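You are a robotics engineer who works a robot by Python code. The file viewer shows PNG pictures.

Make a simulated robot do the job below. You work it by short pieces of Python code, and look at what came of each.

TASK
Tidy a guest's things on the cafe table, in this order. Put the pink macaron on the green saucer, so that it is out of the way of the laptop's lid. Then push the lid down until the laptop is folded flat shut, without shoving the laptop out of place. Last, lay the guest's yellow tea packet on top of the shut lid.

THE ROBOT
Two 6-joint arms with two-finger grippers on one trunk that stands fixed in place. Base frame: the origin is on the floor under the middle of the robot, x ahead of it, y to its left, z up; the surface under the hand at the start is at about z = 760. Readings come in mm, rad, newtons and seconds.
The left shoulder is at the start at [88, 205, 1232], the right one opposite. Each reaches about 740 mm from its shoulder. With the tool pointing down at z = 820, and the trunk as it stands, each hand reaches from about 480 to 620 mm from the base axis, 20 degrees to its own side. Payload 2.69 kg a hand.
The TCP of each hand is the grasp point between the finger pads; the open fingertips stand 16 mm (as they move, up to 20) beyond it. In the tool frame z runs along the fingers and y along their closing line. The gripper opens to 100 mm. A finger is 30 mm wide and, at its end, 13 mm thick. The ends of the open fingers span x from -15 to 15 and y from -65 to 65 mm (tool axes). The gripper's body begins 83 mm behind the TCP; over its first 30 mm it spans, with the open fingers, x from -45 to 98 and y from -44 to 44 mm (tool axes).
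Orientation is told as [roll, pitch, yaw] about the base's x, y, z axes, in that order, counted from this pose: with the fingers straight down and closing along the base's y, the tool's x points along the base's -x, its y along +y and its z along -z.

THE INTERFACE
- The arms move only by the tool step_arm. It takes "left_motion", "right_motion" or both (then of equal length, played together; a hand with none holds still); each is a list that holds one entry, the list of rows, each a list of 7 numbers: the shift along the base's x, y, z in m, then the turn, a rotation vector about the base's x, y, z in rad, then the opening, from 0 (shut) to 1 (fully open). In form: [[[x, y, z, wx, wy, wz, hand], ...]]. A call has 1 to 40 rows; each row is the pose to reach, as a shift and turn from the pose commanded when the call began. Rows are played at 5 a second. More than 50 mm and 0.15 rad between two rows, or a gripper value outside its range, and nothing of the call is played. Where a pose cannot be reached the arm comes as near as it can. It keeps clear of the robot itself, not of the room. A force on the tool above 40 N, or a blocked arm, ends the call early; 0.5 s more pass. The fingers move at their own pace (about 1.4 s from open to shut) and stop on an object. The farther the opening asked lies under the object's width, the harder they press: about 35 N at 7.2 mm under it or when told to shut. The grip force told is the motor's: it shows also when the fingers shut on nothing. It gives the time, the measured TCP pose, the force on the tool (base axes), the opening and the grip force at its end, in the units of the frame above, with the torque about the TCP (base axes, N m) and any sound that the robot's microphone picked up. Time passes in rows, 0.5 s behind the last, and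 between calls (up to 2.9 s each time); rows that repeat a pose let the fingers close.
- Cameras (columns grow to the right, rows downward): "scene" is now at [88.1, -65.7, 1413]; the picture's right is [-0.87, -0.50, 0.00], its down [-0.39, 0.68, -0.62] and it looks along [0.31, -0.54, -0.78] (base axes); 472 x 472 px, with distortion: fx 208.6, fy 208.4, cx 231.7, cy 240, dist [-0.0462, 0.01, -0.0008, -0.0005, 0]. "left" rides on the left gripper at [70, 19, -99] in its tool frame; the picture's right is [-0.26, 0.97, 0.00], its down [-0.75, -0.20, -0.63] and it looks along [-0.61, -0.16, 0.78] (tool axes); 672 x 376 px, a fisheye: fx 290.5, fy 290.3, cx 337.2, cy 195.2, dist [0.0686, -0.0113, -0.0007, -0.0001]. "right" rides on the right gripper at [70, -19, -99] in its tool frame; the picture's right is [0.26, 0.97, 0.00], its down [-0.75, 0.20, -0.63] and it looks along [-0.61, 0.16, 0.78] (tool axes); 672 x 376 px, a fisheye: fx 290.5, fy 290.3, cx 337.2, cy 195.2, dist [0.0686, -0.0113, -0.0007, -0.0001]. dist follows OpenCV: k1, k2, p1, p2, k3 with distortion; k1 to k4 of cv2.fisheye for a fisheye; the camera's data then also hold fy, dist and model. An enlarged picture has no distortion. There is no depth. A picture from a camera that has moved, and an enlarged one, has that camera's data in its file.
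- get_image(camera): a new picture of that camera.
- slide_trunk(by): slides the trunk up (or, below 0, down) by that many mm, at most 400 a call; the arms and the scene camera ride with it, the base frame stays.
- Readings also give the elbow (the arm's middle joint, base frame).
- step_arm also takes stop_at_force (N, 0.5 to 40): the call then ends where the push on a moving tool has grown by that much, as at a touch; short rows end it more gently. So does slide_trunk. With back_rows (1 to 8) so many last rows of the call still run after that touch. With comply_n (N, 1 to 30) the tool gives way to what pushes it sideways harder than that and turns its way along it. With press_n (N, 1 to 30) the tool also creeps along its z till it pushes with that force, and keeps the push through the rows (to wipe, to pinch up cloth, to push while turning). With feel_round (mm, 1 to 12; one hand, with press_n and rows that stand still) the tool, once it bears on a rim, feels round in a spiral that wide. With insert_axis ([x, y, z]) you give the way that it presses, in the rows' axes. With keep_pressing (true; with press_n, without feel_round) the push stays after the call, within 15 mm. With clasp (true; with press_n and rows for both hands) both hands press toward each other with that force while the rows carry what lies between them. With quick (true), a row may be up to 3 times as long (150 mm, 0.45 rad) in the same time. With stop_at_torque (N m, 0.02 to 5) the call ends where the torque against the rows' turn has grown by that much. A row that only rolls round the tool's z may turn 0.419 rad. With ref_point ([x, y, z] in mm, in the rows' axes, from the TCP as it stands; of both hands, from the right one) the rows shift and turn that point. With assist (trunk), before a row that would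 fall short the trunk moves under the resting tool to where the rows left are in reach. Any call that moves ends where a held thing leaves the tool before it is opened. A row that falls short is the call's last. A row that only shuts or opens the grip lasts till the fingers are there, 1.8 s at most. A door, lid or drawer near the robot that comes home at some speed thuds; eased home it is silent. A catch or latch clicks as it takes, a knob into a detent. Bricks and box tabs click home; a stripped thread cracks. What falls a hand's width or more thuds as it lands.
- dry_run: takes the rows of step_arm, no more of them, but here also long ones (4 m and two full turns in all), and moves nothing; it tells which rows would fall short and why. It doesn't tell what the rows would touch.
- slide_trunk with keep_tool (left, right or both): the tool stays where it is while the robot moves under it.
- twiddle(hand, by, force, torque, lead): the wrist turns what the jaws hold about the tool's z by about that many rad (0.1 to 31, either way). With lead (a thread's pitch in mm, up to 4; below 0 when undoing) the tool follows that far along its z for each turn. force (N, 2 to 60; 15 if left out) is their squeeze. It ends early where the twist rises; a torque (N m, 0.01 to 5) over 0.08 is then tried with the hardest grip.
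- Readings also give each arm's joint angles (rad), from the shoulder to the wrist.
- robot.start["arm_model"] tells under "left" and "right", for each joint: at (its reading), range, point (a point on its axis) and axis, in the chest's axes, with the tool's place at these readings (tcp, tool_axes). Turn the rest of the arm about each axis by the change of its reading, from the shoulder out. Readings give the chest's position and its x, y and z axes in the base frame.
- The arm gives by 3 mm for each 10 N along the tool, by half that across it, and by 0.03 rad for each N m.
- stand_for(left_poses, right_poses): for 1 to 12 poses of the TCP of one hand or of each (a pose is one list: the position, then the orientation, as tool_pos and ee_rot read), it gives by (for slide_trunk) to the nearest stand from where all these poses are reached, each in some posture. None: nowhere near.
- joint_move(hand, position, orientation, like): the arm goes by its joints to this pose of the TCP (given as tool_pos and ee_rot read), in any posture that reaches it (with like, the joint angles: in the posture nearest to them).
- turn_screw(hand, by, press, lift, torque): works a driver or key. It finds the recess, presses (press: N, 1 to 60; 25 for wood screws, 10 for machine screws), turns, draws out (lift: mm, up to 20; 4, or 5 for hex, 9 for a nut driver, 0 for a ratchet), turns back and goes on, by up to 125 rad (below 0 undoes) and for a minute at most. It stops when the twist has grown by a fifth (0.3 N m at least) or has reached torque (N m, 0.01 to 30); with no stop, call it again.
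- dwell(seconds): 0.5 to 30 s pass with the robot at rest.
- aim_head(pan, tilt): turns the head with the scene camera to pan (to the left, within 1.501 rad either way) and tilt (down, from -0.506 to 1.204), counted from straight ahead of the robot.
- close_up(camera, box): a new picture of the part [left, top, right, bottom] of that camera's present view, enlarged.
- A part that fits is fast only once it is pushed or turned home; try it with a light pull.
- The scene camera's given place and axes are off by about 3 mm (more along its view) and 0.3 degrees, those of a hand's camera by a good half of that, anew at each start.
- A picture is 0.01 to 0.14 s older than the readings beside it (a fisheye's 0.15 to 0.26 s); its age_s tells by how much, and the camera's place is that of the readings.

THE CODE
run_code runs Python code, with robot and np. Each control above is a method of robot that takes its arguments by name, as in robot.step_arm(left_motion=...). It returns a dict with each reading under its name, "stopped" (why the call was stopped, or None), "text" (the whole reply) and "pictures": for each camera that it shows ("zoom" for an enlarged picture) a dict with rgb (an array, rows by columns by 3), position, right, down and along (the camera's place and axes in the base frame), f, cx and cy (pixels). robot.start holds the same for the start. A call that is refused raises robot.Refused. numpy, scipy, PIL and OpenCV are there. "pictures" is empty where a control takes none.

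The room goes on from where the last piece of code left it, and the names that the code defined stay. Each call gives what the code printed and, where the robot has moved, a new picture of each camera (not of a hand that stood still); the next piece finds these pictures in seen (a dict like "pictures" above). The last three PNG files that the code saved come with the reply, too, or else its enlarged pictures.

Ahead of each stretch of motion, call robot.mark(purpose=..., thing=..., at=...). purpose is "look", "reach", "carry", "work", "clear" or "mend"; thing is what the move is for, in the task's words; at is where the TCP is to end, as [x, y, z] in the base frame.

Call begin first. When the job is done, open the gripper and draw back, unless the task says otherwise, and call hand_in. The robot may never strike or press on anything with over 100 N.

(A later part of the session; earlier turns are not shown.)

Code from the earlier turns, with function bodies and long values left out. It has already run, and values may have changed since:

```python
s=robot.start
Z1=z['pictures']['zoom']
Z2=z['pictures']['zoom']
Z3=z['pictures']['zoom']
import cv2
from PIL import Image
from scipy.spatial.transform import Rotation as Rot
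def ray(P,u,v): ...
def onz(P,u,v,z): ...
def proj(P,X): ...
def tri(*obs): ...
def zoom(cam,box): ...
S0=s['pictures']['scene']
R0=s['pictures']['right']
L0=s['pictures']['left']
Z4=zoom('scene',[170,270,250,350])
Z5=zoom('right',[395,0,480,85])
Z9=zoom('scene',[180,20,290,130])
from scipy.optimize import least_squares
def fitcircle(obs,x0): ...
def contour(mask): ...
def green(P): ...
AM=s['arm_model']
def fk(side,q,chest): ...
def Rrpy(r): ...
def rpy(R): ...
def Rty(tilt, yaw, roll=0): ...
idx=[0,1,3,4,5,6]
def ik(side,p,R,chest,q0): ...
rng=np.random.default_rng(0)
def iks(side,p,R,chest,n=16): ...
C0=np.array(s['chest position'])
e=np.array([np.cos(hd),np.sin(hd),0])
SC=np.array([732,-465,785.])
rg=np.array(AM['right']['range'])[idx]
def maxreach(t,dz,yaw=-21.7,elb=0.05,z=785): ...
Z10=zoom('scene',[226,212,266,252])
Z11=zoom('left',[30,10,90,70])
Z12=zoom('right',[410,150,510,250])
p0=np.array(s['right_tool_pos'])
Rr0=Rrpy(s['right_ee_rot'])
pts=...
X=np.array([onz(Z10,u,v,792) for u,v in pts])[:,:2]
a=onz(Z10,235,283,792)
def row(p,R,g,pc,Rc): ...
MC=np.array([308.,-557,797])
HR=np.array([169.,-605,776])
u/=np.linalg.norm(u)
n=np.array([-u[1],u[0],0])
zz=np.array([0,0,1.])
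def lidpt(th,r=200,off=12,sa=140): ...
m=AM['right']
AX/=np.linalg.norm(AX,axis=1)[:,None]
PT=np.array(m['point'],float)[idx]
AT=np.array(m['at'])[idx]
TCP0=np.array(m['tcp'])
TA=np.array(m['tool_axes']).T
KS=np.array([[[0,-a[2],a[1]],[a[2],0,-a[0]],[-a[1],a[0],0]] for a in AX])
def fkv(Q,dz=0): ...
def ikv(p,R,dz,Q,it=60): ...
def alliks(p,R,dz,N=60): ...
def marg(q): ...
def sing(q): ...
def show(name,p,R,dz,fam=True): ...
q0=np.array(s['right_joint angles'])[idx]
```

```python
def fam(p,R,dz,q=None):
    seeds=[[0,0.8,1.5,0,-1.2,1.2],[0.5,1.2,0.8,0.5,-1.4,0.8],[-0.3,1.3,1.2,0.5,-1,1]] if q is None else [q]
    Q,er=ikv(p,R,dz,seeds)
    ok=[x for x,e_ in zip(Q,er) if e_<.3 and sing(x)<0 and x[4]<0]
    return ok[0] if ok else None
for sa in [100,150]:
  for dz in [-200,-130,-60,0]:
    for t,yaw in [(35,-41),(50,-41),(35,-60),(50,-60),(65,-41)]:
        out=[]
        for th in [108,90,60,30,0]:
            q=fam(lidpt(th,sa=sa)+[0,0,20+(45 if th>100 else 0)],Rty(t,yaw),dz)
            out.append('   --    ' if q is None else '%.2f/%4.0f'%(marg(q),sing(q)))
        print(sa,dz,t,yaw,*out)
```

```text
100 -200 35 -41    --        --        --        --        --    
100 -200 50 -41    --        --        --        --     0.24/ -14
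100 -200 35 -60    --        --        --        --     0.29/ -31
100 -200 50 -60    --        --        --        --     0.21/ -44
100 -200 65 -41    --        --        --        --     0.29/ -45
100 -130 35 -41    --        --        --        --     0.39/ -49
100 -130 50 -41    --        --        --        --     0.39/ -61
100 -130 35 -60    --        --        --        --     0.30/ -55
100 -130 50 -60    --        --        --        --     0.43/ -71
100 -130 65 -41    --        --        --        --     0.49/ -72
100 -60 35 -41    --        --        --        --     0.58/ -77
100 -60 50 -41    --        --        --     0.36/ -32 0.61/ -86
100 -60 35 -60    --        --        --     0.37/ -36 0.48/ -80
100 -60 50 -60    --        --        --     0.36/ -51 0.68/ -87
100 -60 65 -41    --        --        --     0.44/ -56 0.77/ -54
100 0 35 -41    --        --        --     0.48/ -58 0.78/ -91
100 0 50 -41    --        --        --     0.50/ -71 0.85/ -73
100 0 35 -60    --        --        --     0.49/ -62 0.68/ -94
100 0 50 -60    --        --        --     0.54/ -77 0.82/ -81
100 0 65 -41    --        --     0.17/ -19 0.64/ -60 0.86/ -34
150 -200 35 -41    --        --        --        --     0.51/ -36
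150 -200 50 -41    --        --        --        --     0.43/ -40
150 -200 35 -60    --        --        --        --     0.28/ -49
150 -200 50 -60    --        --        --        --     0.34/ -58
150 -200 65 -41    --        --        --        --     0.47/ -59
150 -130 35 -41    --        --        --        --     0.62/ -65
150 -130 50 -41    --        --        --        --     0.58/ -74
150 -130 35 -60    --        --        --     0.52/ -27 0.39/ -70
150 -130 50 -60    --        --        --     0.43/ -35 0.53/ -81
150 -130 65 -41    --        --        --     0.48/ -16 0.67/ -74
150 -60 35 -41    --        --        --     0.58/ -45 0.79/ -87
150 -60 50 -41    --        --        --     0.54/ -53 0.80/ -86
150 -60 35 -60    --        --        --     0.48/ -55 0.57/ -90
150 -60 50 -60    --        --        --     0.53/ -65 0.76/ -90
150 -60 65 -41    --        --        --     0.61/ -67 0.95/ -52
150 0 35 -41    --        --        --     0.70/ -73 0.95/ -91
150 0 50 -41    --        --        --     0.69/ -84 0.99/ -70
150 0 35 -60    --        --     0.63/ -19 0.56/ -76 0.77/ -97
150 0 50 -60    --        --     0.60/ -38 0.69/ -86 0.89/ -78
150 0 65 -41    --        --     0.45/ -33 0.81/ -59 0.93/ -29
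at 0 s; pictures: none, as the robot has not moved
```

```python
for sa in [80,130]:
  for dz in [60,110,160]:
    for t,yaw in [(35,-41),(50,-41),(35,-60),(50,-60),(65,-41),(65,-55),(40,-75)]:
        out=[]
        for th in [108,90,60,30,0]:
            q=fam(lidpt(th,sa=sa)+[0,0,20+(45 if th>100 else 0)],Rty(t,yaw),dz)
            out.append('   --    ' if q is None else '%.2f/%4.0f'%(marg(q),sing(q)))
        print(sa,dz,t,yaw,*out)
for dz in [-290,-200,-100,0]:
    for t,yaw in [(35,-41),(50,-41)]:
        for th in [108,60,0]:
            show('lid %d t%d'%(th,t),lidpt(th,sa=110)+[0,0,20+(45 if th>100 else 0)],Rty(t,yaw),dz,False)
```

```text
80 60 35 -41    --        --     0.13/  -5 0.58/ -79 0.91/ -86
80 60 50 -41    --        --     0.33/ -38 0.64/ -80 0.81/ -49
80 60 35 -60    --        --     0.47/ -33 0.60/ -80 0.83/ -89
80 60 50 -60    --        --     0.48/ -56 0.68/ -86 0.72/ -65
80 60 65 -41    --        --     0.41/ -39 0.72/ -41 0.83/ -27
80 60 65 -55    --     0.19/ -44 0.56/ -68 0.83/ -62 0.72/ -44
80 60 40 -75    --        --     0.48/ -49 0.46/ -86 0.75/ -87
80 110 35 -41    --     0.18/ -25 0.53/ -69 0.76/ -89 0.84/ -70
80 110 50 -41    --        --     0.51/ -62 0.80/ -65 0.78/ -24
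80 110 35 -60    --     0.27/ -42 0.60/ -68 0.76/ -92 0.78/ -75
80 110 50 -60 0.07/ -23 0.35/ -57 0.64/ -85 0.85/ -77 0.70/ -47
80 110 65 -41    --        --     0.53/ -30 0.78/ -28 0.29/ -31
80 110 65 -55 0.18/ -32 0.39/ -40 0.64/ -58 0.80/ -50 0.64/ -38
80 110 40 -75 0.02/ -17 0.45/ -56 0.60/ -74 0.64/ -93 0.71/ -71
80 160 35 -41 0.27/ -19 0.43/ -42 0.66/ -78 0.92/ -83 0.78/ -45
80 160 50 -41    --        --     0.62/ -54 0.87/ -44 0.39/ -14
80 160 35 -60 0.32/ -42 0.51/ -68 0.77/ -88 0.90/ -89 0.74/ -49
80 160 50 -60 0.35/ -37 0.52/ -60 0.75/ -77 0.79/ -62 0.55/ -28
80 160 65 -41    --        --     0.63/ -23 0.64/ -26    --    
80 160 65 -55 0.15/ -25 0.53/ -31 0.71/ -45 0.78/ -41    --    
80 160 40 -75 0.41/ -65 0.62/ -87 0.73/ -90 0.82/ -87 0.62/ -43
130 60 35 -41    --     0.09/ -10 0.57/ -47 0.78/ -86 0.97/ -82
130 60 50 -41    --        --     0.54/ -56 0.81/ -80 0.88/ -46
130 60 35 -60    --     0.17/ -12 0.67/ -55 0.67/ -90 0.90/ -87
130 60 50 -60    --     0.32/ -36 0.66/ -70 0.86/ -87 0.80/ -60
130 60 65 -41    --        --     0.58/ -38 0.86/ -39 0.70/ -23
130 60 65 -55 0.05/ -27 0.40/ -42 0.71/ -69 0.93/ -60 0.79/ -39
130 60 40 -75    --     0.48/ -36 0.57/ -64 0.55/ -93 0.82/ -80
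130 110 35 -41 0.32/ -15 0.48/ -35 0.74/ -71 0.96/ -87 0.90/ -64
130 110 50 -41    --     0.47/ -20 0.68/ -66 0.94/ -64 0.79/ -16
130 110 35 -60 0.35/ -32 0.58/ -57 0.81/ -80 0.83/ -95 0.84/ -66
130 110 50 -60 0.36/ -37 0.56/ -65 0.83/ -87 0.92/ -76 0.75/ -38
130 110 65 -41    --        --     0.68/ -25 0.92/ -24 0.02/ -27
130 110 65 -55 0.28/ -20 0.57/ -34 0.78/ -56 0.87/ -46 0.44/ -29
130 110 40 -75 0.47/ -49 0.70/ -71 0.67/ -84 0.73/ -93 0.74/ -54
130 160 35 -41 0.58/ -25 0.67/ -41 0.84/ -71 1.03/ -77 0.51/ -32
130 160 50 -41 0.53/ -12 0.63/ -24 0.78/ -55 0.93/ -41    --    
130 160 35 -60 0.61/ -44 0.74/ -64 0.94/ -90 0.96/ -86 0.27/ -13
130 160 50 -60 0.57/ -43 0.71/ -60 0.90/ -76 0.86/ -58    --    
130 160 65 -41    --        --     0.63/ -16 0.46/ -22    --    
130 160 65 -55 0.02/ -15 0.66/ -22 0.86/ -41 0.85/ -35    --    
130 160 40 -75 0.68/ -65 0.83/ -85 0.81/ -94 0.88/ -80    --    
lid 108 t35 -290 [ 1.45  1.94  0.38 -2.54  1.81  2.49] m 0.20 s 6 el [  72. -472. 1047.] wr [ 115. -655. 1195.]
lid 108 t35 -290 [ 0.35  2.07  0.11 -1.46  1.64  2.46] m 0.08 s -2 el [  81. -461. 1063.] wr [ 115. -655. 1195.]
lid 0 t35 -200 [-0.36  1.9   1.76 -1.9   0.81 -2.  ] m 0.67 s 13 el [  90. -487. 1091.] wr [ 295. -450.  976.]
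lid 0 t35 -200 [-0.57  2.11  1.74 -1.81  0.58 -1.89] m 0.46 s -14 el [ 118. -465. 1134.] wr [ 295. -450.  976.]
lid 0 t50 -200 [-0.44  1.41  2.24  0.29 -1.18  1.57] m 0.28 s -20 el [  31. -495.  963.] wr [ 265. -424.  940.]
lid 0 t50 -200 [-0.81  1.89  2.18  0.15 -0.9   2.18] m 0.34 s 19 el [  77. -490. 1082.] wr [ 265. -424.  940.]
lid 0 t50 -200 [-0.84  2.49  2.04 -2.77  0.7  -0.56] m 0.07 s -21 el [ 198. -405. 1171.] wr [ 265. -424.  940.]
lid 0 t50 -200 [-0.4   1.9   2.   -2.46  0.88 -1.47] m 0.40 s 24 el [  89. -487. 1090.] wr [ 265. -424.  940.]
lid 0 t35 -100 [-0.19  0.98  2.01  0.44 -1.32  1.07] m 0.51 s -64 el [  50. -451.  948.] wr [ 295. -450.  976.]
lid 0 t35 -100 [-0.17  1.34  1.71 -2.31  1.05 -2.18] m 0.55 s 68 el [  68. -492. 1039.] wr [ 295. -450.  976.]
lid 0 t50 -100 [-0.26  1.29  1.89 -2.74  1.   -1.88] m 0.12 s 74 el [  49. -488. 1026.] wr [ 265. -424.  940.]
lid 0 t50 -100 [-0.27  0.8   2.    0.03 -1.14  1.1 ] m 0.51 s -77 el [  23. -417.  909.] wr [ 265. -424.  940.]
lid 0 t35 0 [-0.14  0.67  1.69  0.21 -1.11  0.87] m 0.82 s -91 el [  57. -390.  981.] wr [ 295. -450.  976.]
lid 0 t35 0 [-0.12  1.    1.49 -2.55  0.93 -2.36] m 0.31 s 67 el [  67. -454. 1051.] wr [ 295. -450.  976.]
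lid 0 t50 0 [-0.21  0.54  1.63 -0.18 -0.81  1.03] m 0.88 s -72 el [  32. -359.  962.] wr [ 265. -424.  940.]
at 0 s; pictures: none, as the robot has not moved
```

```python
def liddist(X):
    d=np.array(X)-HR;th=np.radians(97);w=n*np.cos(th)+zz*np.sin(th)
    c=HR+u*np.clip(d@u,0,327)+w*np.clip(d@w,0,226);return np.linalg.norm(X-c)
for p,t,yaw in [([300,-520,930],45,-55),([310,-510,960],45,-55),([340,-500,1000],50,-50)]:
    q=fam(p,Rty(t,yaw),0);print(p,q)
    if q is None: continue
    print(marg(q),sing(q))
    Q=q0+np.linspace(0,1,9)[:,None]*(q-q0);a,B,P,A=fkv(Q)
    for i in range(9): print('  ',a[i].round(),B[i][:,2].round(2),'el',P[i,2].round(),'wr',P[i,4].round(),'lid',round(liddist(a[i])),round(liddist(P[i,2])))
for p,yaw in [([480,-520,850],-38),([540,-505,850],-33),([580,-495,840],-30)]:
    out=[]
    for dz in [0,-50,-100,-150,-200,-250,-290]:
        q=fam(p,Rty(50,yaw),dz);out.append('   --    ' if q is None else '%.2f/%4.0f/%d'%(marg(q),sing(q),fkv(q,dz)[2][0,2,2]))
    print(p,*out)
print('keys',[onz(Z10,*uv,776).round() for uv in [(318,242),(300,205),(277,163),(225,176),(365,230)]])
```

```text
[300, -520, 930] [-0.494  0.968  2.285  0.073 -1.421  1.462]
0.2279970517058012 -43.44148598938622
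   [ 300. -434. 1291.] [ 0.  0. -1.] el [  64. -385. 1439.] wr [ 300. -434. 1496.] lid 379 508
   [ 312. -492. 1228.] [-0.08 -0.12 -0.99] el [  84. -425. 1402.] wr [ 327. -467. 1431.] lid 308 454
   [ 320. -535. 1164.] [-0.11 -0.23 -0.97] el [  94. -458. 1356.] wr [ 342. -487. 1362.] lid 243 398
   [ 326. -563. 1101.] [-0.09 -0.33 -0.94] el [  96. -482. 1305.] wr [ 345. -495. 1294.] lid 192 341
   [ 330. -575. 1043.] [-0.03 -0.41 -0.91] el [  88. -496. 1250.] wr [ 336. -491. 1230.] lid 162 288
   [ 330. -572.  993.] [ 0.06 -0.46 -0.89] el [  70. -500. 1195.] wr [ 317. -478. 1174.] lid 156 246
   [ 326. -559.  955.] [ 0.18 -0.5  -0.85] el [  44. -492. 1144.] wr [ 289. -457. 1129.] lid 159 223
   [ 316. -540.  934.] [ 0.3  -0.53 -0.79] el [  12. -473. 1098.] wr [ 255. -431. 1096.] lid 164 228
   [ 300. -520.  930.] [ 0.41 -0.58 -0.71] el [ -23. -444. 1060.] wr [ 217. -401. 1075.] lid 168 259
[310, -510, 960] [-0.464  1.083  2.373  0.163 -1.524  1.539]
0.14008868837567734 -30.79554481990194
   [ 300. -434. 1291.] [ 0.  0. -1.] el [  64. -385. 1439.] wr [ 300. -434. 1496.] lid 379 508
   [ 308. -488. 1231.] [-0.09 -0.13 -0.99] el [  83. -422. 1405.] wr [ 327. -462. 1434.] lid 310 458
   [ 314. -529. 1172.] [-0.14 -0.25 -0.96] el [  94. -453. 1364.] wr [ 342. -478. 1368.] lid 249 406
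   [ 319. -555. 1114.] [-0.13 -0.35 -0.93] el [  96. -478. 1317.] wr [ 346. -482. 1304.] lid 200 354
   [ 324. -566. 1060.] [-0.07 -0.44 -0.9 ] el [  91. -493. 1266.] wr [ 339. -476. 1244.] lid 170 303
   [ 327. -563. 1015.] [ 0.03 -0.49 -0.87] el [  76. -500. 1216.] wr [ 321. -462. 1193.] lid 164 260
   [ 327. -550.  981.] [ 0.15 -0.53 -0.84] el [  54. -497. 1167.] wr [ 296. -442. 1152.] lid 169 232
   [ 322. -530.  962.] [ 0.28 -0.55 -0.79] el [  26. -484. 1122.] wr [ 263. -418. 1123.] lid 178 224
   [ 310. -510.  960.] [ 0.41 -0.58 -0.71] el [  -6. -462. 1083.] wr [ 227. -391. 1105.] lid 186 242
[340, -500, 1000] [-0.382  1.139  2.419  0.161 -1.556  1.501]
0.09410096350822084 -24.61328572437868
   [ 300. -434. 1291.] [ 0.  0. -1.] el [  64. -385. 1439.] wr [ 300. -434. 1496.] lid 379 508
   [ 307. -487. 1235.] [-0.09 -0.14 -0.99] el [  81. -421. 1407.] wr [ 325. -459. 1437.] lid 313 461
   [ 315. -526. 1180.] [-0.13 -0.27 -0.96] el [  92. -451. 1368.] wr [ 341. -472. 1376.] lid 256 411
   [ 323. -551. 1128.] [-0.11 -0.38 -0.92] el [  96. -475. 1323.] wr [ 346. -473. 1316.] lid 212 360
   [ 333. -562. 1080.] [-0.04 -0.47 -0.88] el [  93. -491. 1275.] wr [ 341. -466. 1261.] lid 186 312
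   [ 342. -558. 1040.] [ 0.07 -0.53 -0.85] el [  83. -499. 1226.] wr [ 327. -450. 1214.] lid 181 268
   [ 348. -543. 1011.] [ 0.22 -0.55 -0.8 ] el [  66. -499. 1178.] wr [ 304. -429. 1176.] lid 192 235
   [ 348. -522.  998.] [ 0.36 -0.57 -0.74] el [  43. -489. 1133.] wr [ 274. -405. 1149.] lid 206 219
   [ 340. -500. 1000.] [ 0.49 -0.59 -0.64] el [  16. -471. 1092.] wr [ 239. -380. 1132.] lid 217 225
[480, -520, 850] 0.95/ -82/965 0.83/ -91/930 0.69/ -86/901 0.59/ -72/880 0.51/ -58/867 0.44/ -45/860 0.40/ -38/853
[540, -505, 850] 0.90/ -77/973 0.96/ -90/933 0.80/ -94/899 0.66/ -89/871 0.53/ -80/847 0.42/ -71/827 0.34/ -65/812
[580, -495, 840] 0.87/ -67/986 0.92/ -84/942 0.90/ -94/904 0.75/ -97/872 0.61/ -93/844 0.49/ -86/821 0.41/ -81/805
keys [array([ 288., -582.,  776.]), array([ 301., -594.,  776.]), array([ 317., -607.,  776.]), array([ 329., -593.,  776.]), array([ 276., -595.,  776.])]
at 0 s; pictures: none, as the robot has not moved
```

```python
def q7(q): o=np.zeros(7);o[idx]=q;return o.tolist()
def rep(r):
    global cur
    cur=r
    print('stopped',r['stopped'],'| pos',np.array(r['right_tool_pos']),'rot',np.degrees(r['right_ee_rot']).round(1),'F',r['right_ft_force'],'open',r['right_opening'],'grip',r['right_grasp_force'])
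    print('   q',np.array(r['right_joint angles'])[idx],'elbow',r['right_elbow'],'chest',r['chest position'])
    for l in r['text'].split('\n'):
        if 'sound' in l.lower() or 'short' in l.lower(): print('   ',l)
ph=np.array([300,-528,890.]);Rm=Rty(50,-70)
q=fam(ph,Rm,0);print(q,marg(q),sing(q))
Q=q0+np.linspace(0,1,9)[:,None]*(q-q0);a,B,P,A=fkv(Q);dmin=min(liddist(x) for x in a);print(dmin,a[:,2].min())
assert dmin>125
robot.mark(purpose='reach',thing='pink macaron',at=ph.tolist())
r=robot.joint_move(hand='right',position=ph.tolist(),orientation=rpy(Rm).tolist(),like=q7(q))
rep(r);print(r['text'])
pc=ph.copy();Rc=Rm.copy()
```

```text
[-0.294  0.59   2.055 -0.276 -1.521  1.367] 0.45853621833280966 -76.09676331203435
146.7616826524639 890.0
stopped None | pos [ 300.7 -528.4  888.9] rot [ -0.1 -50.1 -70.1] F [0.2, 0.3, 0.8] open 99.9 grip 0.0
   q [-0.298  0.583  2.056 -0.286 -1.52   1.367] elbow [8.9, -369.3, 973.5] chest [-1.2, 0.6, 1207.4]
clock: 4.1
left_tool_pos: [522.5, -59.9, 1160.9]
left_ee_rot: [0.001, 0.001, 0.0]
left_ft_force: [-0.1, 0.2, 0.3]
left_moment: [-0.02, -0.03, -0.02]
left_opening: 99.8
left_grasp_force: 0.1
left_joint angles: [1.911, -0.019, 0.0, 0.112, -2.73, 1.883, -2.683]
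left_elbow: [334.4, 84.1, 1315.8]
right_tool_pos: [300.7, -528.4, 888.9]
right_ee_rot: [-0.001, -0.875, -1.223]
right_ft_force: [0.2, 0.3, 0.8]
right_moment: [-0.01, -0.01, 0.0]
right_opening: 99.9
right_grasp_force: 0.0
right_joint angles: [-0.298, 0.583, 0.0, 2.056, -0.286, -1.52, 1.367]
right_elbow: [8.9, -369.3, 973.5]
trunk travel left (down, up): [-766.0, 174.0]
chest position: [-1.2, 0.6, 1207.4]
chest axes: [[1.0, 0.0, -0.0001], [0.0, 1.0, 0.0002], [0.0001, -0.0002, 1.0]]
head pan, tilt: [-1.045, 0.897]
at 4 s; pictures: scene, right
```

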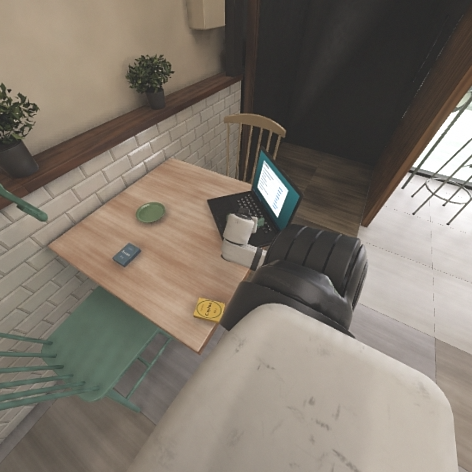

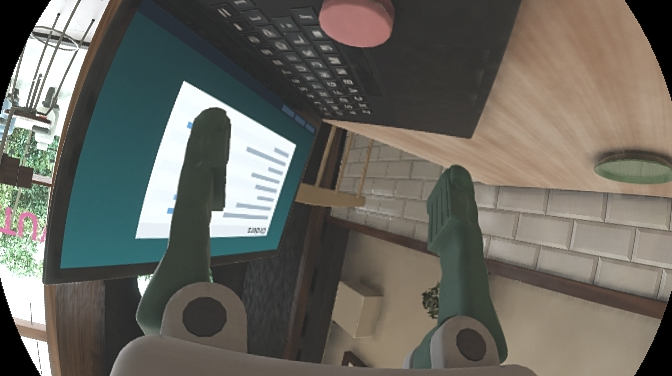

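```python
R1=seen['right'];S1=seen['scene']
Z13=zoom('left',[50,0,110,50])
Z14=zoom('right',[280,0,420,140])
Z15=zoom('scene',[200,140,320,260])
```

```text
at 4 s; pictures: 041_zoom.png, 042_zoom.png, 043_zoom.png
```

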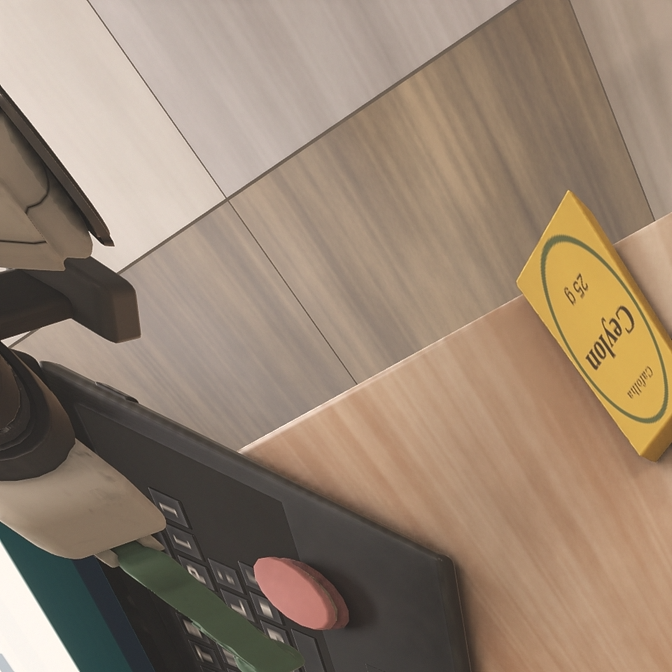

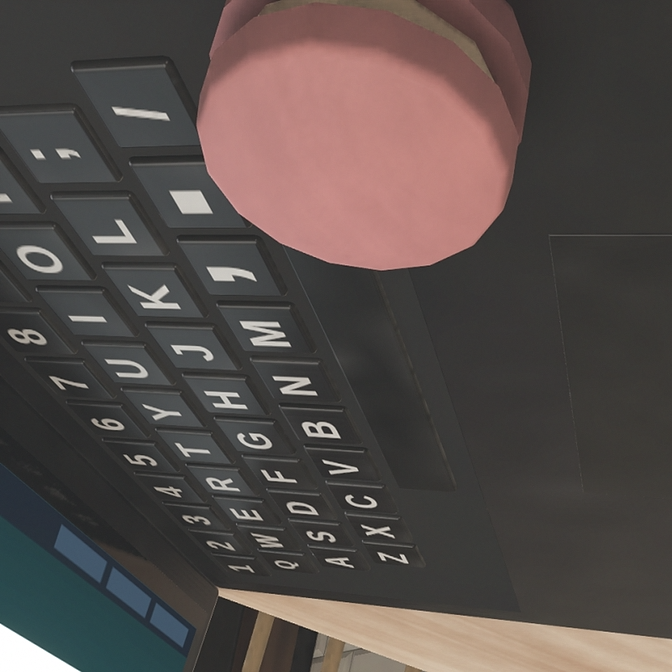

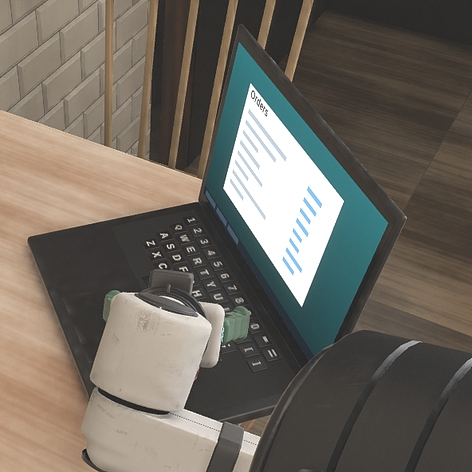

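```python
p1=np.array(cur['right_tool_pos']);Rr1=Rrpy(cur['right_ee_rot'])
print('cam',R1['position'],proj(Z13,R1['position']),R1['right'],R1['down'],R1['along'])
print(proj(S0,R0['position']),proj(R0,L0['position']))
a=Image.fromarray(S0['rgb'][0:60,240:320]).resize((800,600),Image.BICUBIC)
b=Image.fromarray(R0['rgb'][276:376,480:613]).resize((800,600),Image.BICUBIC)
im=Image.new('RGB',(1600,600));im.paste(a,(0,0));im.paste(b,(800,0))
im=Image.fromarray((255*(np.array(im)/255)**0.6).astype(np.uint8));im.save('cam.png')
Z16=zoom('left',[0,0,100,100])
im=(255*(Z16['rgb']/255)**0.7).astype(np.uint8).copy()
c=proj(Z16,R1['position'])[0];cv2.circle(im,tuple(c.round().astype(int).tolist()),3,(255,0,0),-1)
Image.fromarray(im).save('cam2.png')
print('touchpad corner',tri((Z10,131,191),(Z14,550,235)))
print('key .',tri((Z10,309,173),(Z14,192,202)))
print('key /',tri((Z10,329,215),(Z14,140,113),(Z2,503,257)))
print('key M',tri((Z10,266,92),(Z14,270,334)))
print('key 1',tri((Z1,231,220),(Z2,328,332),(Z14,241,568)))
p14=[(197,120),(208,66),(245,22),(300,4),(360,3),(430,28),(485,75),(516,140),(506,202),(476,243),(432,265),(380,269),(327,262),(272,240),(232,208),(205,168)]
print(fitcircle([(Z10,pts),(Z14,p14)],[308,-557,792,22]))
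for z in [788,790,792,794,796]:
    X=np.array([onz(Z14,u_,v,z) for u_,v in p14])[:,:2]
    print(z,least_squares(lambda p:np.hypot(*(X-p[:2]).T)-p[2],[307,-556,20]).x)
```

```text
cam [ 241.4 -420.4  898.3] [[ 76.261 314.206]] [ 0.853  0.483 -0.199] [0.188 0.071 0.98 ] [ 0.487 -0.873 -0.03 ]
[[284.009  17.374]] [[581.424 316.132]]
touchpad corner (array([ 355.017, -573.304,  773.417]), array([1.023, 1.023]))
key . (array([ 302.903, -606.768,  778.579]), array([0.885, 0.885]))
key / (array([ 285.82 , -592.471,  779.411]), array([3.066, 0.511, 3.451]))
key M (array([ 334.307, -635.083,  777.719]), array([0.746, 0.746]))
key 1 (array([ 402.562, -777.407,  779.433]), array([2.502, 1.691, 0.813]))
(array([ 307.58 , -556.766,  793.85 ,   23.306]), np.float64(2.8559563591356003))
788 [ 310.391 -564.327   25.308]
790 [ 309.14  -561.718   24.85 ]
792 [ 307.889 -559.108   24.391]
794 [ 306.638 -556.498   23.932]
796 [ 305.387 -553.888   23.473]
at 4 s; pictures: cam.png, cam2.png
```

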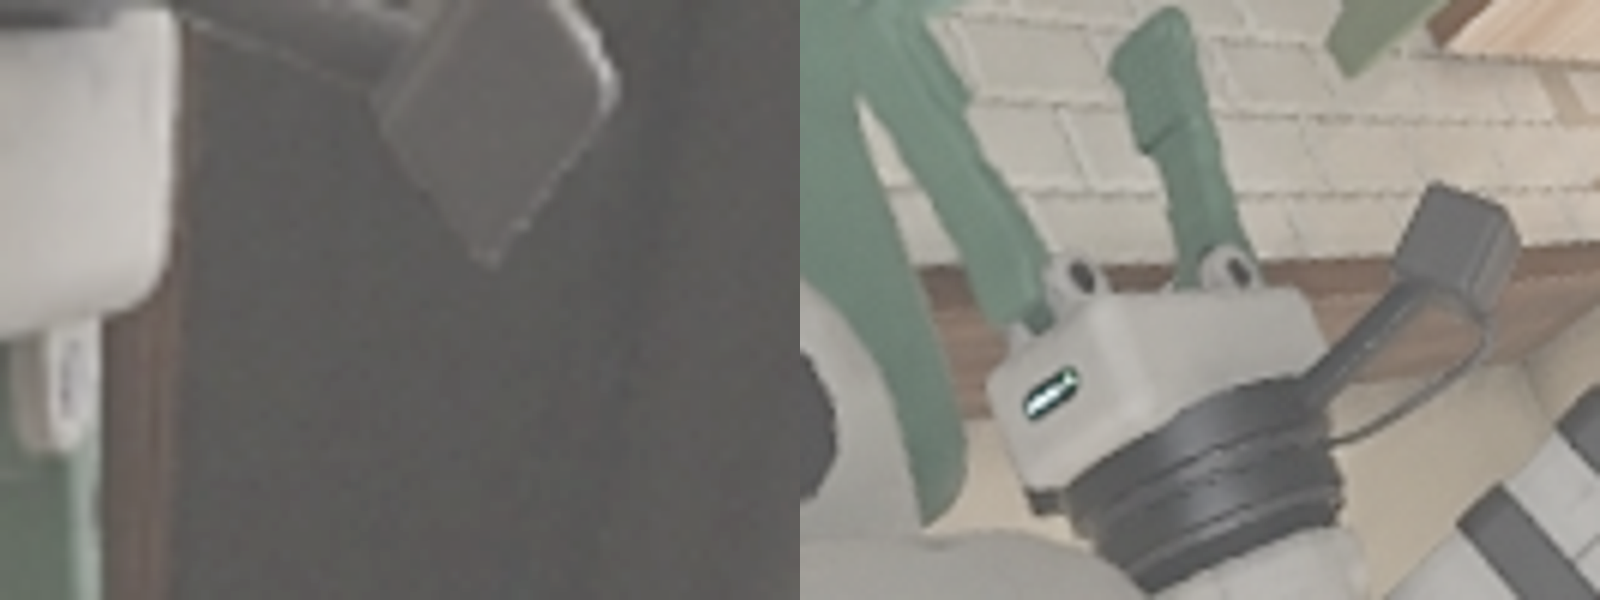

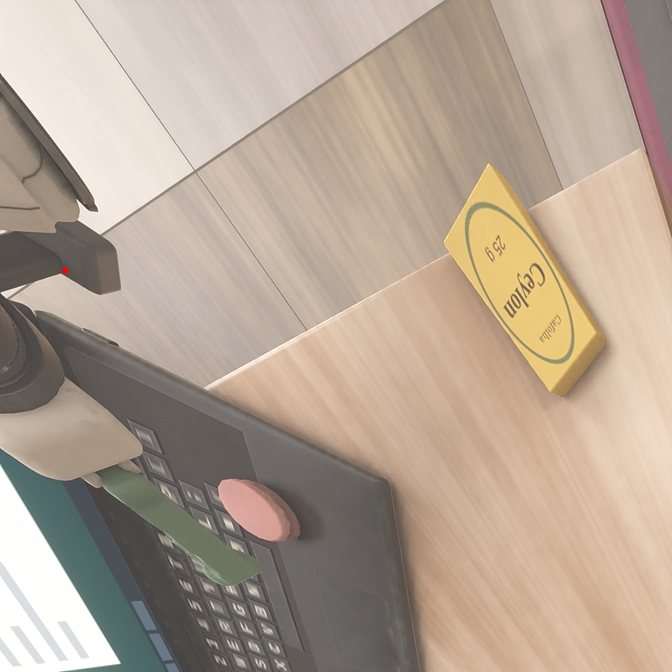

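```python
from scipy.interpolate import PchipInterpolator
gc=1.0
def plan(wps,v=30.,w=0.10,nmin=3,ease=True):
    # wps: list of (pos,R,grip); smooth path from the commanded pose
    K=np.array([row(pc,Rc,gc,pc,Rc)]+[row(p,R,g,pc,Rc) for p,R,g in wps])
    d=np.diff(K,axis=0);T=np.r_[0,np.cumsum(np.maximum(np.maximum(np.linalg.norm(d[:,:3],axis=1)*1000/v,np.linalg.norm(d[:,3:6],axis=1)/w),0.3))]
    N=int(max(nmin,np.ceil(T[-1]*(1.25 if ease else 1))));x=np.arange(1,N+1)/N
    if ease: x=0.3*x+0.7*(3*x**2-2*x**3)
    rows=PchipInterpolator(T,K)(x*T[-1]);rows[:,6]=rows[:,6].clip(0,1)
    return rows
def sim(rows,dz=None,verbose=False):
    dz=cur['chest position'][2]-C0[2] if dz is None else dz
    q=np.array(cur['right_joint angles'])[idx];o=[]
    for r_ in rows:
        Q,er=ikv(pc+r_[:3]*1000,Rot.from_rotvec(r_[3:6]).as_matrix()@Rc,dz,q);dq=np.abs(Q[0]-q).max();q=Q[0]
        o.append([er[0],marg(q),abs(sing(q)),dq,fkv(q,dz)[2][0,2,2]])
        if verbose: print((pc+r_[:3]*1000).round(),q.round(2),np.round(o[-1],2))
    o=np.array(o);print('rows',len(rows),'err %.1f margin %.2f sing %.0f dq %.2f elbow z %.0f'%(o[:,0].max(),o[:,1].min(),o[:,2].min(),o[:,3].max(),o[:,4].min()))
    return o[:,0].max()
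def play(rows,**kw):
    global pc,Rc,gc
    r=robot.step_arm(right_motion=[np.array(rows).tolist()],**kw);rep(r)
    if r['stopped']: pc=np.array(r['right_tool_pos'],float);Rc=Rrpy(r['right_ee_rot'])
    else: pc=pc+np.array(rows[-1][:3])*1000;Rc=Rot.from_rotvec(rows[-1][3:6]).as_matrix()@Rc
    gc=float(rows[-1][6]);return r
em=np.array([np.cos(np.radians(-70)),np.sin(np.radians(-70)),0])
pg=np.array([306.5,-556,824.])-em*12
rows=plan([(pg,Rm,0.70)],v=20)
assert sim(rows)<1
robot.mark(purpose='reach',thing='pink macaron',at=pg.tolist())
r=play(rows)
```

```text
rows 5 err 0.0 margin 0.49 sing 79 dq 0.08 elbow z 960
stopped None | pos [ 303.2 -545.1  824. ] rot [ -0.2 -50.2 -69.6] F [-0.1, 0.8, -0.2] open 70.0 grip 0.0
   q [-0.284  0.503  1.766 -0.375 -1.246  1.422] elbow [11.2, -350.4, 959.7] chest [-1.2, 0.5, 1207.4]
at 6 s; pictures: scene, right
```

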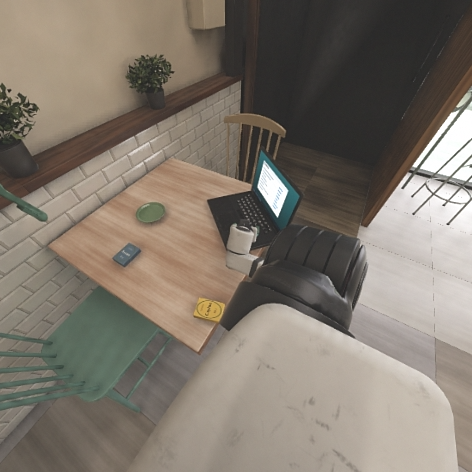

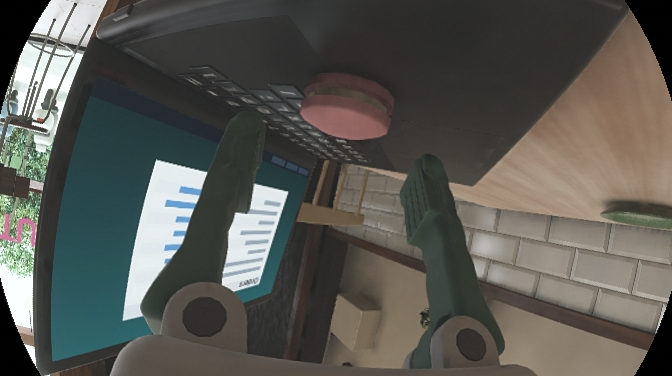

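```python
R2=seen['right']
Z17=zoom('right',[230,30,470,230])
Z18=zoom('right',[260,50,410,170])
im=(255*(Z18['rgb']/255)**0.7).astype(np.uint8);Image.fromarray(im).resize((1344,1344),Image.BICUBIC).save('a.png')
im=(255*(Z17['rgb']/255)**0.7).astype(np.uint8);Image.fromarray(im).resize((1344,1344),Image.BICUBIC).save('b.png')
Z19=zoom('left',[30,10,90,70]);Image.fromarray(Z19['rgb']).save('c.png')
```

```text
at 6 s; pictures: a.png, b.png, c.png
```

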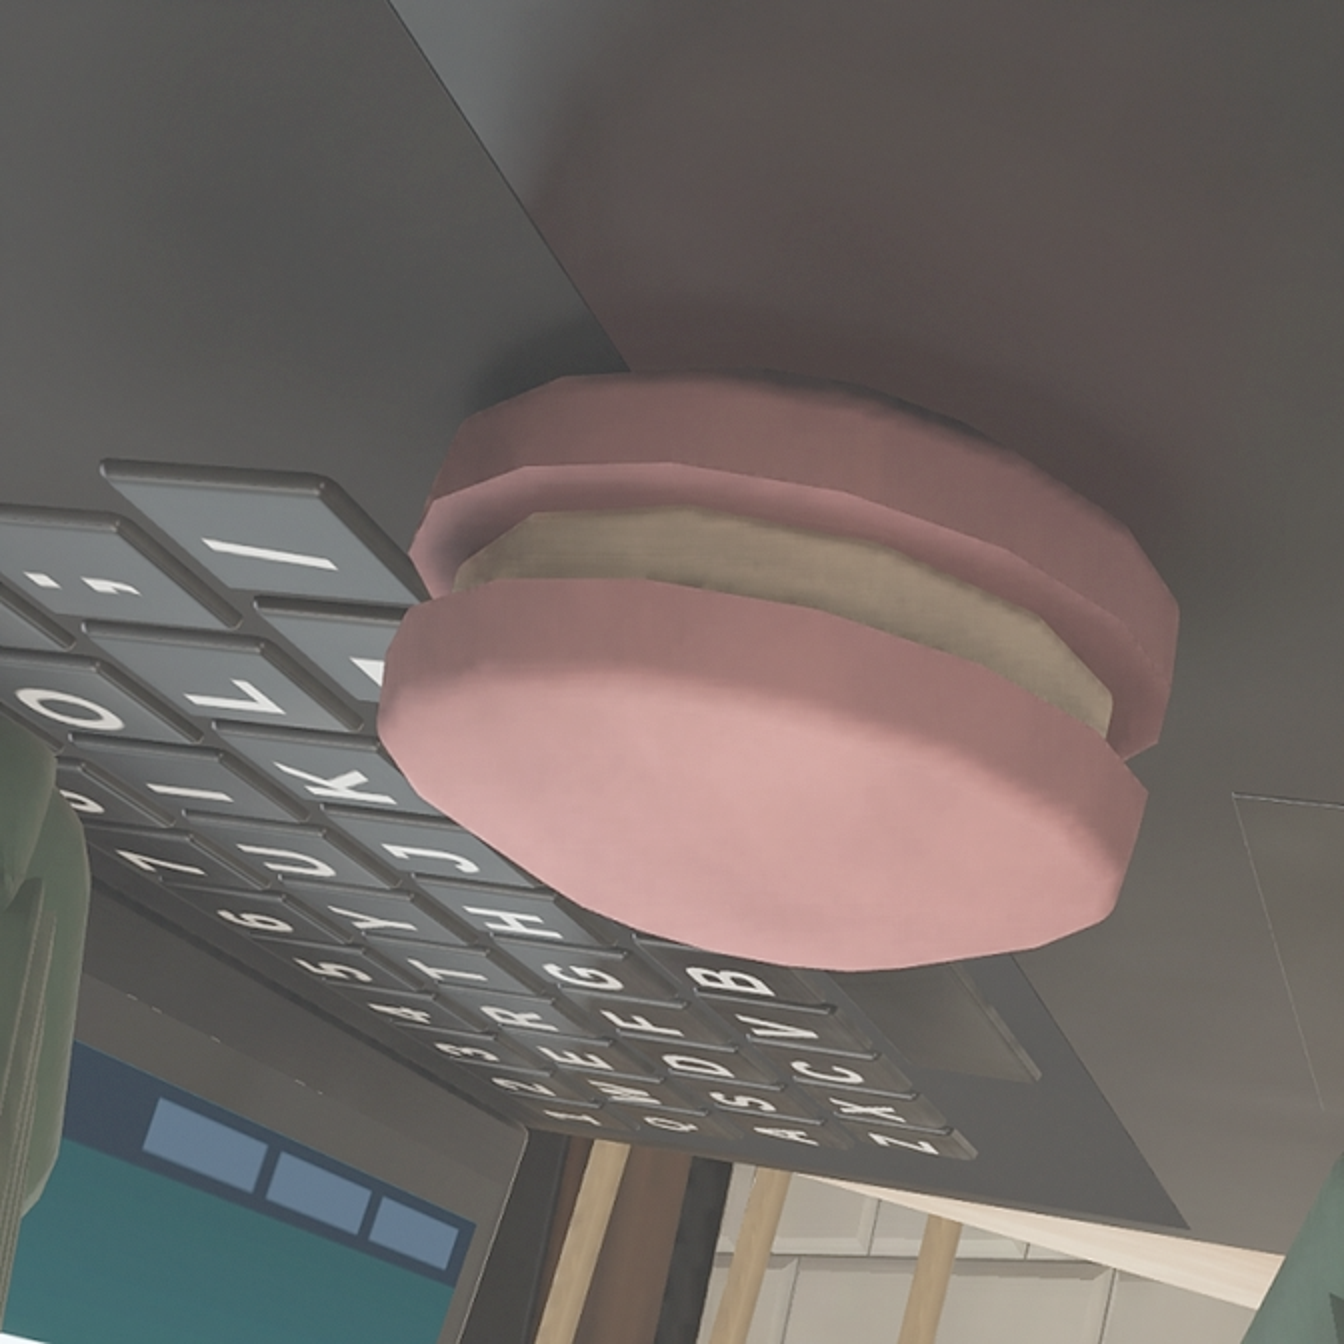

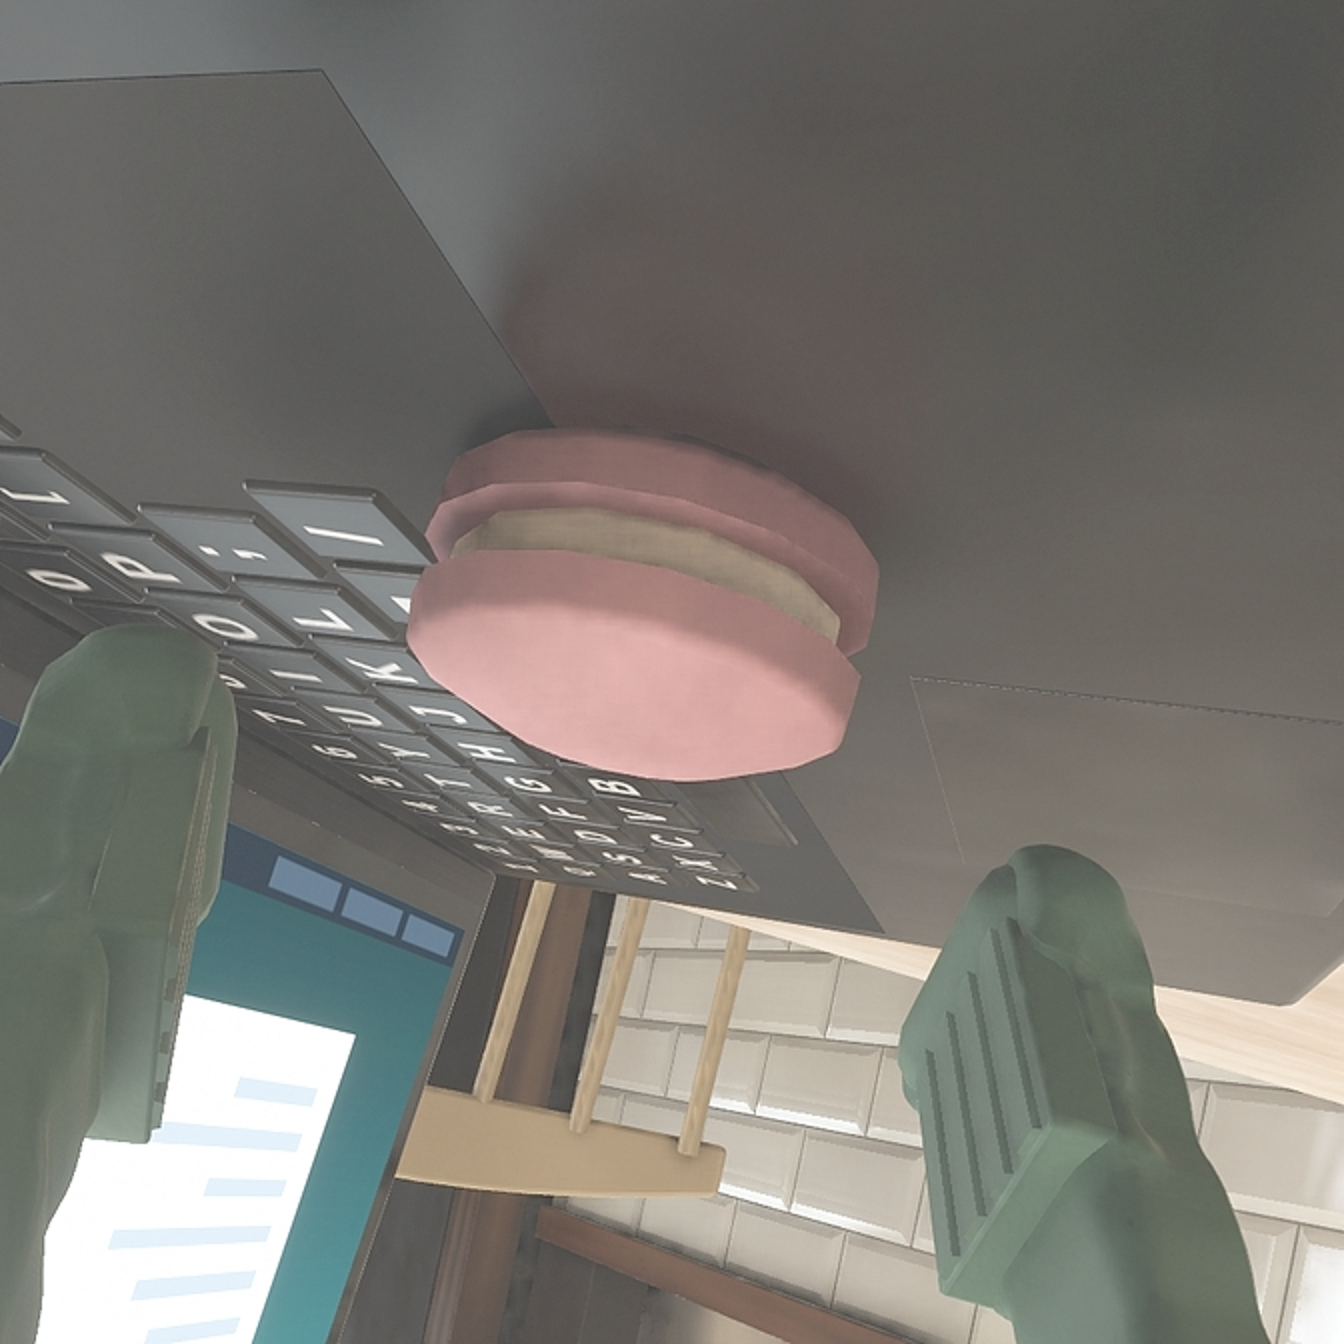

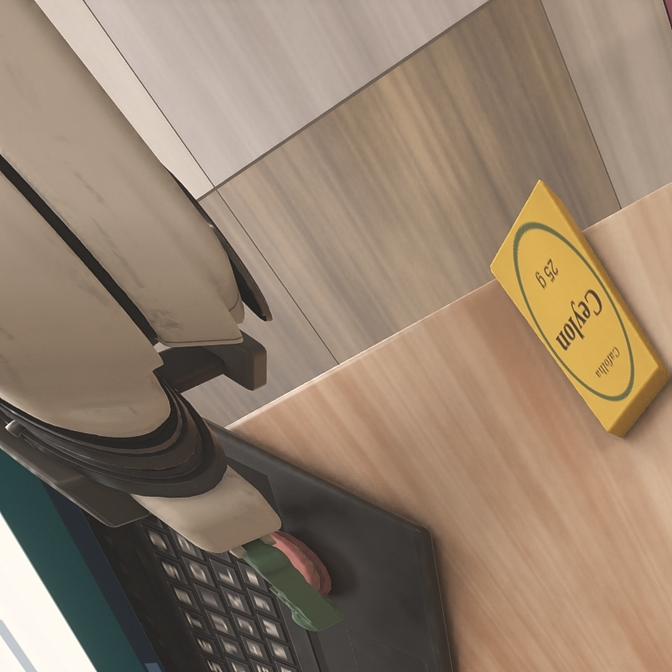

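```python
h=lambda L:[(a/2-.25,b/2-.25) for a,b in L]
print('touchpad',tri((Z14,550,235),(Z18,616,396.5)))
print('key/ corner',tri((Z14,74,68),(Z18,52,236)), tri((Z14,140,113),(Z18,134.5,277)))
print('L',tri((Z14,135,241),(Z18,141,357)))
p18=h([(380,735),(412,785),(490,845),(580,903),(700,946),(840,970),(940,966),(1040,945),(1110,912),(1100,865),(1020,795),(900,735),(780,697),(600,667),(460,672)])
print(fitcircle([(Z14,p14),(Z18,p18)],[307,-556,794,23]))
pb=h([(463,420),(555,379),(690,369),(860,386),(1010,448),(1128,530),(1180,615)])
for z in [774,776,778]:
    X=np.array([onz(Z18,a,b,z) for a,b in pb])[:,:2];print(z,least_squares(lambda p:np.hypot(*(X-p[:2]).T)-23.5,[307,-556]).x)
p2=np.array(cur['right_tool_pos']);Rr2=Rrpy(cur['right_ee_rot'])
def intool(P,uv,y,p,R):
    oo,d=ray(P,*uv);oo=R.T@(oo-p);d=R.T@d;return oo+d*(y-oo[1])/d[1]
for name,a,b in [('pad tip corner',(208,730),(1010,915)),('pad base corner',(150,1140),(1052,1122)),('finger low',(140,625),(1050,845))]:
    a,b=h([a,b])
    o=least_squares(lambda p:np.r_[proj(Z17,p2+Rr2@(p*[1,-1,1]))[0]-a,proj(Z17,p2+Rr2@p)[0]-b],[12,35,0.]);print(name,o.x,o.fun,'world off',(Rr2@(o.x*[1,0,1]))@em,(Rr2@(o.x*[1,0,1]))[2])
```

```text
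touchpad (array([ 349.71 , -569.066,  778.309]), array([0.821, 0.821]))
key/ corner (array([ 274.314, -590.995,  779.063]), array([0.467, 0.467])) (array([ 285.452, -591.028,  780.049]), array([0.39, 0.39]))
L (array([ 297.931, -623.322,  780.116]), array([0.31, 0.31]))
(array([ 302.044, -548.772,  800.263,   21.94 ]), np.float64(3.8402697231126304))
774 [ 313.713 -572.713]
776 [ 311.746 -569.233]
778 [ 309.777 -565.756]
pad tip corner [ 6.146 38.268 14.726] [ 0.149 -0.635 -0.164  0.699] world off 7.377839793156001 -14.148911188532411
pad base corner [  2.076  32.568 -23.505] [  8.807 -44.7    -9.753  49.501] world off -19.38581277244423 13.453633002200952
finger low [ 4.213 49.239 35.769] [ 0.116 -0.476 -0.129  0.53 ] world off 24.780043767139794 -26.136703824956456
at 6 s; pictures: none, as the robot has not moved
```

```python
def pink(P):
    a=cv2.GaussianBlur(P['rgb'],(3,3),0).astype(float);r_,g_,b_=a[...,0],a[...,1],a[...,2]
    mk=((r_>g_*1.17)&(b_>g_*0.9)&(r_>55)).astype(np.uint8)
    return cv2.morphologyEx(mk,cv2.MORPH_OPEN,np.ones((3,3),np.uint8))
def adj(P,x):
    B=np.array([P['right'],P['down'],P['along']]).T;B2=B@Rot.from_rotvec(x[3:]/1000).as_matrix()
    return {**P,'position':P['position']+B@x[:3],'right':B2[:,0],'down':B2[:,1],'along':B2[:,2]}
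ang=np.linspace(0,2*np.pi,24,endpoint=False);DIR=np.c_[np.cos(ang),np.sin(ang)]
def cyl(c):
    t=np.linspace(0,2*np.pi,48,endpoint=False);return np.array([[c[0]+c[2]*np.cos(a),c[1]+c[2]*np.sin(a),z] for z in c[3:5] for a in t])
views=[]
for cam,P in [(0,Z14),(0,Z18),(1,Z10),(0,Z2),(2,Z11)]:
    mk=pink(P);nl,lab=cv2.connectedComponents(cv2.dilate(mk,np.ones((5,5),np.uint8)));c=proj(P,[307,-556,793])[0].round().astype(int)
    yy,xx=np.nonzero(mk*(lab==lab[c[1],c[0]]));XY=np.c_[xx,yy]
    if P is Z18: XY=np.array(p18[:9]+pb+h([(410,555),(1158,742),(1147,797),(385,660)]))
    k=(XY@DIR.T).argmax(0);ok=XY[k].min(1)>2
    views.append((cam,P,(XY@DIR.T).max(0),ok))
LM=[[(0,Z14,550,235),(0,Z18,616,396.5),(1,Z10,131,191)],
[(0,Z14,140,113),(0,Z18,134.5,277),(1,Z10,329,215),(0,Z2,503,257)],
[(0,Z14,135,241),(0,Z18,141,357),(1,Z10,391,156)],
[(1,Z10,309,173),(0,Z14,192,202)],
[(1,Z1,231,220),(0,Z2,328,332),(0,Z14,241,568),(0,Z18,286,558)],
[(1,Z1,263,188),(0,Z2,285,301),(2,Z3,104,571),(0,Z17,178,517)],
[(1,Z1,290,83),(0,Z2,162,296)],[(1,Z1,383.5,201),(0,Z2,318,72),(0,R1,135.5,238),(0,R2,123,319)],[(1,Z1,341,307),(0,Z2,420,140),(0,R1,183,81),(0,R2,156,160)],
[(1,Z1,311,354),(0,Z2,469,176),(2,Z3,99,372)],
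[(0,Z14,521,611),(0,Z18,594.5,613.5)],
[(0,Z17,161,35),(0,Z2,574,250),(2,Z11,270,477)],
[(1,Z4,176,160),(0,Z5,202,496),(2,Z3,476,333)],[(1,Z4,140,262),(0,Z5,365,493),(2,Z3,514,285)],[(1,Z4,322,194),(0,Z5,243,213),(2,Z3,383,207)]]
X0=np.array([tri(*[o[1:] for o in L])[0] for L in LM])
sig=np.r_[1.7,1.7,2.5,3,3,3, 3,3,5,5,5,5, 2,2,3,4,4,4]
def res(x):
    cams=x[:18].reshape(3,6);c=x[18:23];X=x[23:].reshape(-1,3);r=[x[:18]/sig]
    for L,Xi in zip(LM,X):
        for cam,P,a,b in L:
            sg=np.hypot(1,P['f']*0.003);r.append((proj(adj(P,cams[cam]),Xi)[0]-[a,b])/sg)
    Y=cyl(c)
    for cam,P,sup,ok in views:
        sg=2*np.hypot(1,P['f']*0.003);r.append((((proj(adj(P,cams[cam]),Y)@DIR.T).max(0)-sup)/sg)[ok])
    r.append((X[[0,10,11],2]-c[3])/0.7)
    return np.concatenate(r)
o=least_squares(res,np.r_[np.zeros(18),307,-556,23,777,796,X0.ravel()],loss='soft_l1')
CAM=o.x[:18].reshape(3,6);print(CAM);print('macaron',o.x[18:23]);print(o.x[23:].reshape(-1,3).round(1));print(np.sqrt((o.fun**2).mean()),np.abs(o.fun).max())
MAC=o.x[18:23];LX=o.x[23:].reshape(-1,3)
A17=adj(Z17,CAM[0])
for name,a,b in [('pad tip corner',(208,730),(1010,915)),('finger low',(140,625),(1050,845))]:
    a,b=h([a,b])
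    o=least_squares(lambda p:np.r_[proj(A17,p2+Rr2@(p*[1,-1,1]))[0]-a,proj(A17,p2+Rr2@p)[0]-b],[12,35,0.]);print(name,o.x,o.fun)
    for y in ([35,36] if 'pad' in name else [42,44]):
        for uv,sg in [(a,-1),(b,1)]:
            t_=intool(A17,uv,sg*y,p2,Rr2);print('  ',t_,((Rr2@t_)@em).round(1),(Rr2@t_)[2].round(1))
```

```text
[[ 1.578  0.293 -0.871 -5.502 -1.848 -4.886]
 [ 0.725  0.674 -4.208  0.697  0.838 -3.551]
 [-3.106 -0.369  0.156  2.44  -0.663 -0.047]]
macaron [ 307.197 -556.799   21.424  781.357  797.42 ]
[[ 348.9 -566.2  780.7]
 [ 286.8 -592.9  779.9]
 [ 298.7 -622.7  781.3]
 [ 303.2 -607.9  778.7]
 [ 403.6 -778.3  781.2]
 [ 371.9 -787.4  834.3]
 [ 360.2 -797.9  963.8]
 [ 208.8 -667.9  959.2]
 [ 220.6 -654.8  831.9]
 [ 233.  -630.3  778.1]
 [ 478.5 -716.5  781.3]
 [ 260.6 -523.1  778.9]
 [ 309.7 -245.7  777.9]
 [ 293.9 -191.   778.8]
 [ 230.  -271.3  777.2]]
0.7619747681654898 7.068007514986632
pad tip corner [10.271 35.772  6.157] [ 0.325 -1.363 -0.357  1.498]
   [ 12.703 -35.      1.351] -6.9 -10.5
   [11.34  35.     4.788] -3.7 -11.9
   [  9.331 -36.      7.369] -0.1 -11.8
   [10.252 36.     6.749] -1.5 -12.3
finger low [ 8.142 46.17  26.209] [ 0.319 -1.285 -0.355  1.429]
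   [ 17.111 -42.      7.282] -5.2 -17.7
   [12.335 42.    18.206] 5.9 -21.2
   [ 12.724 -44.     16.272] 4.6 -20.1
   [10.445 44.    22.117] 10.1 -22.3
at 6 s; pictures: none, as the robot has not moved
```

```python
pg=np.array([306.7,-556.5,802.])
rows=plan([(pg,Rm,0.58)],v=8)
assert sim(rows)<1
robot.mark(purpose='reach',thing='pink macaron',at=pg.tolist())
r=play(rows,stop_at_force=2.5)
def view(cam,box,name='a.png',g=0.7,sc=1):
    Z=zoom(cam,box);im=Image.fromarray((255*(Z['rgb']/255)**g).astype(np.uint8))
    im.resize((im.width*sc,im.height*sc),Image.BICUBIC).save(name);return Z
Z20=view('right',[230,50,470,250],sc=2)
```

```text
rows 4 err 0.0 margin 0.77 sing 83 dq 0.04 elbow z 958
stopped None | pos [ 307.9 -557.3  802.8] rot [  0.3 -50.  -70.1] F [-0.4, -0.1, -0.7] open 56.9 grip 0.1
   q [-0.258  0.503  1.635 -0.384 -1.141  1.464] elbow [19.6, -351.3, 960.5] chest [-1.2, 0.6, 1207.4]
at 7 s; pictures: scene, right, a.png
```

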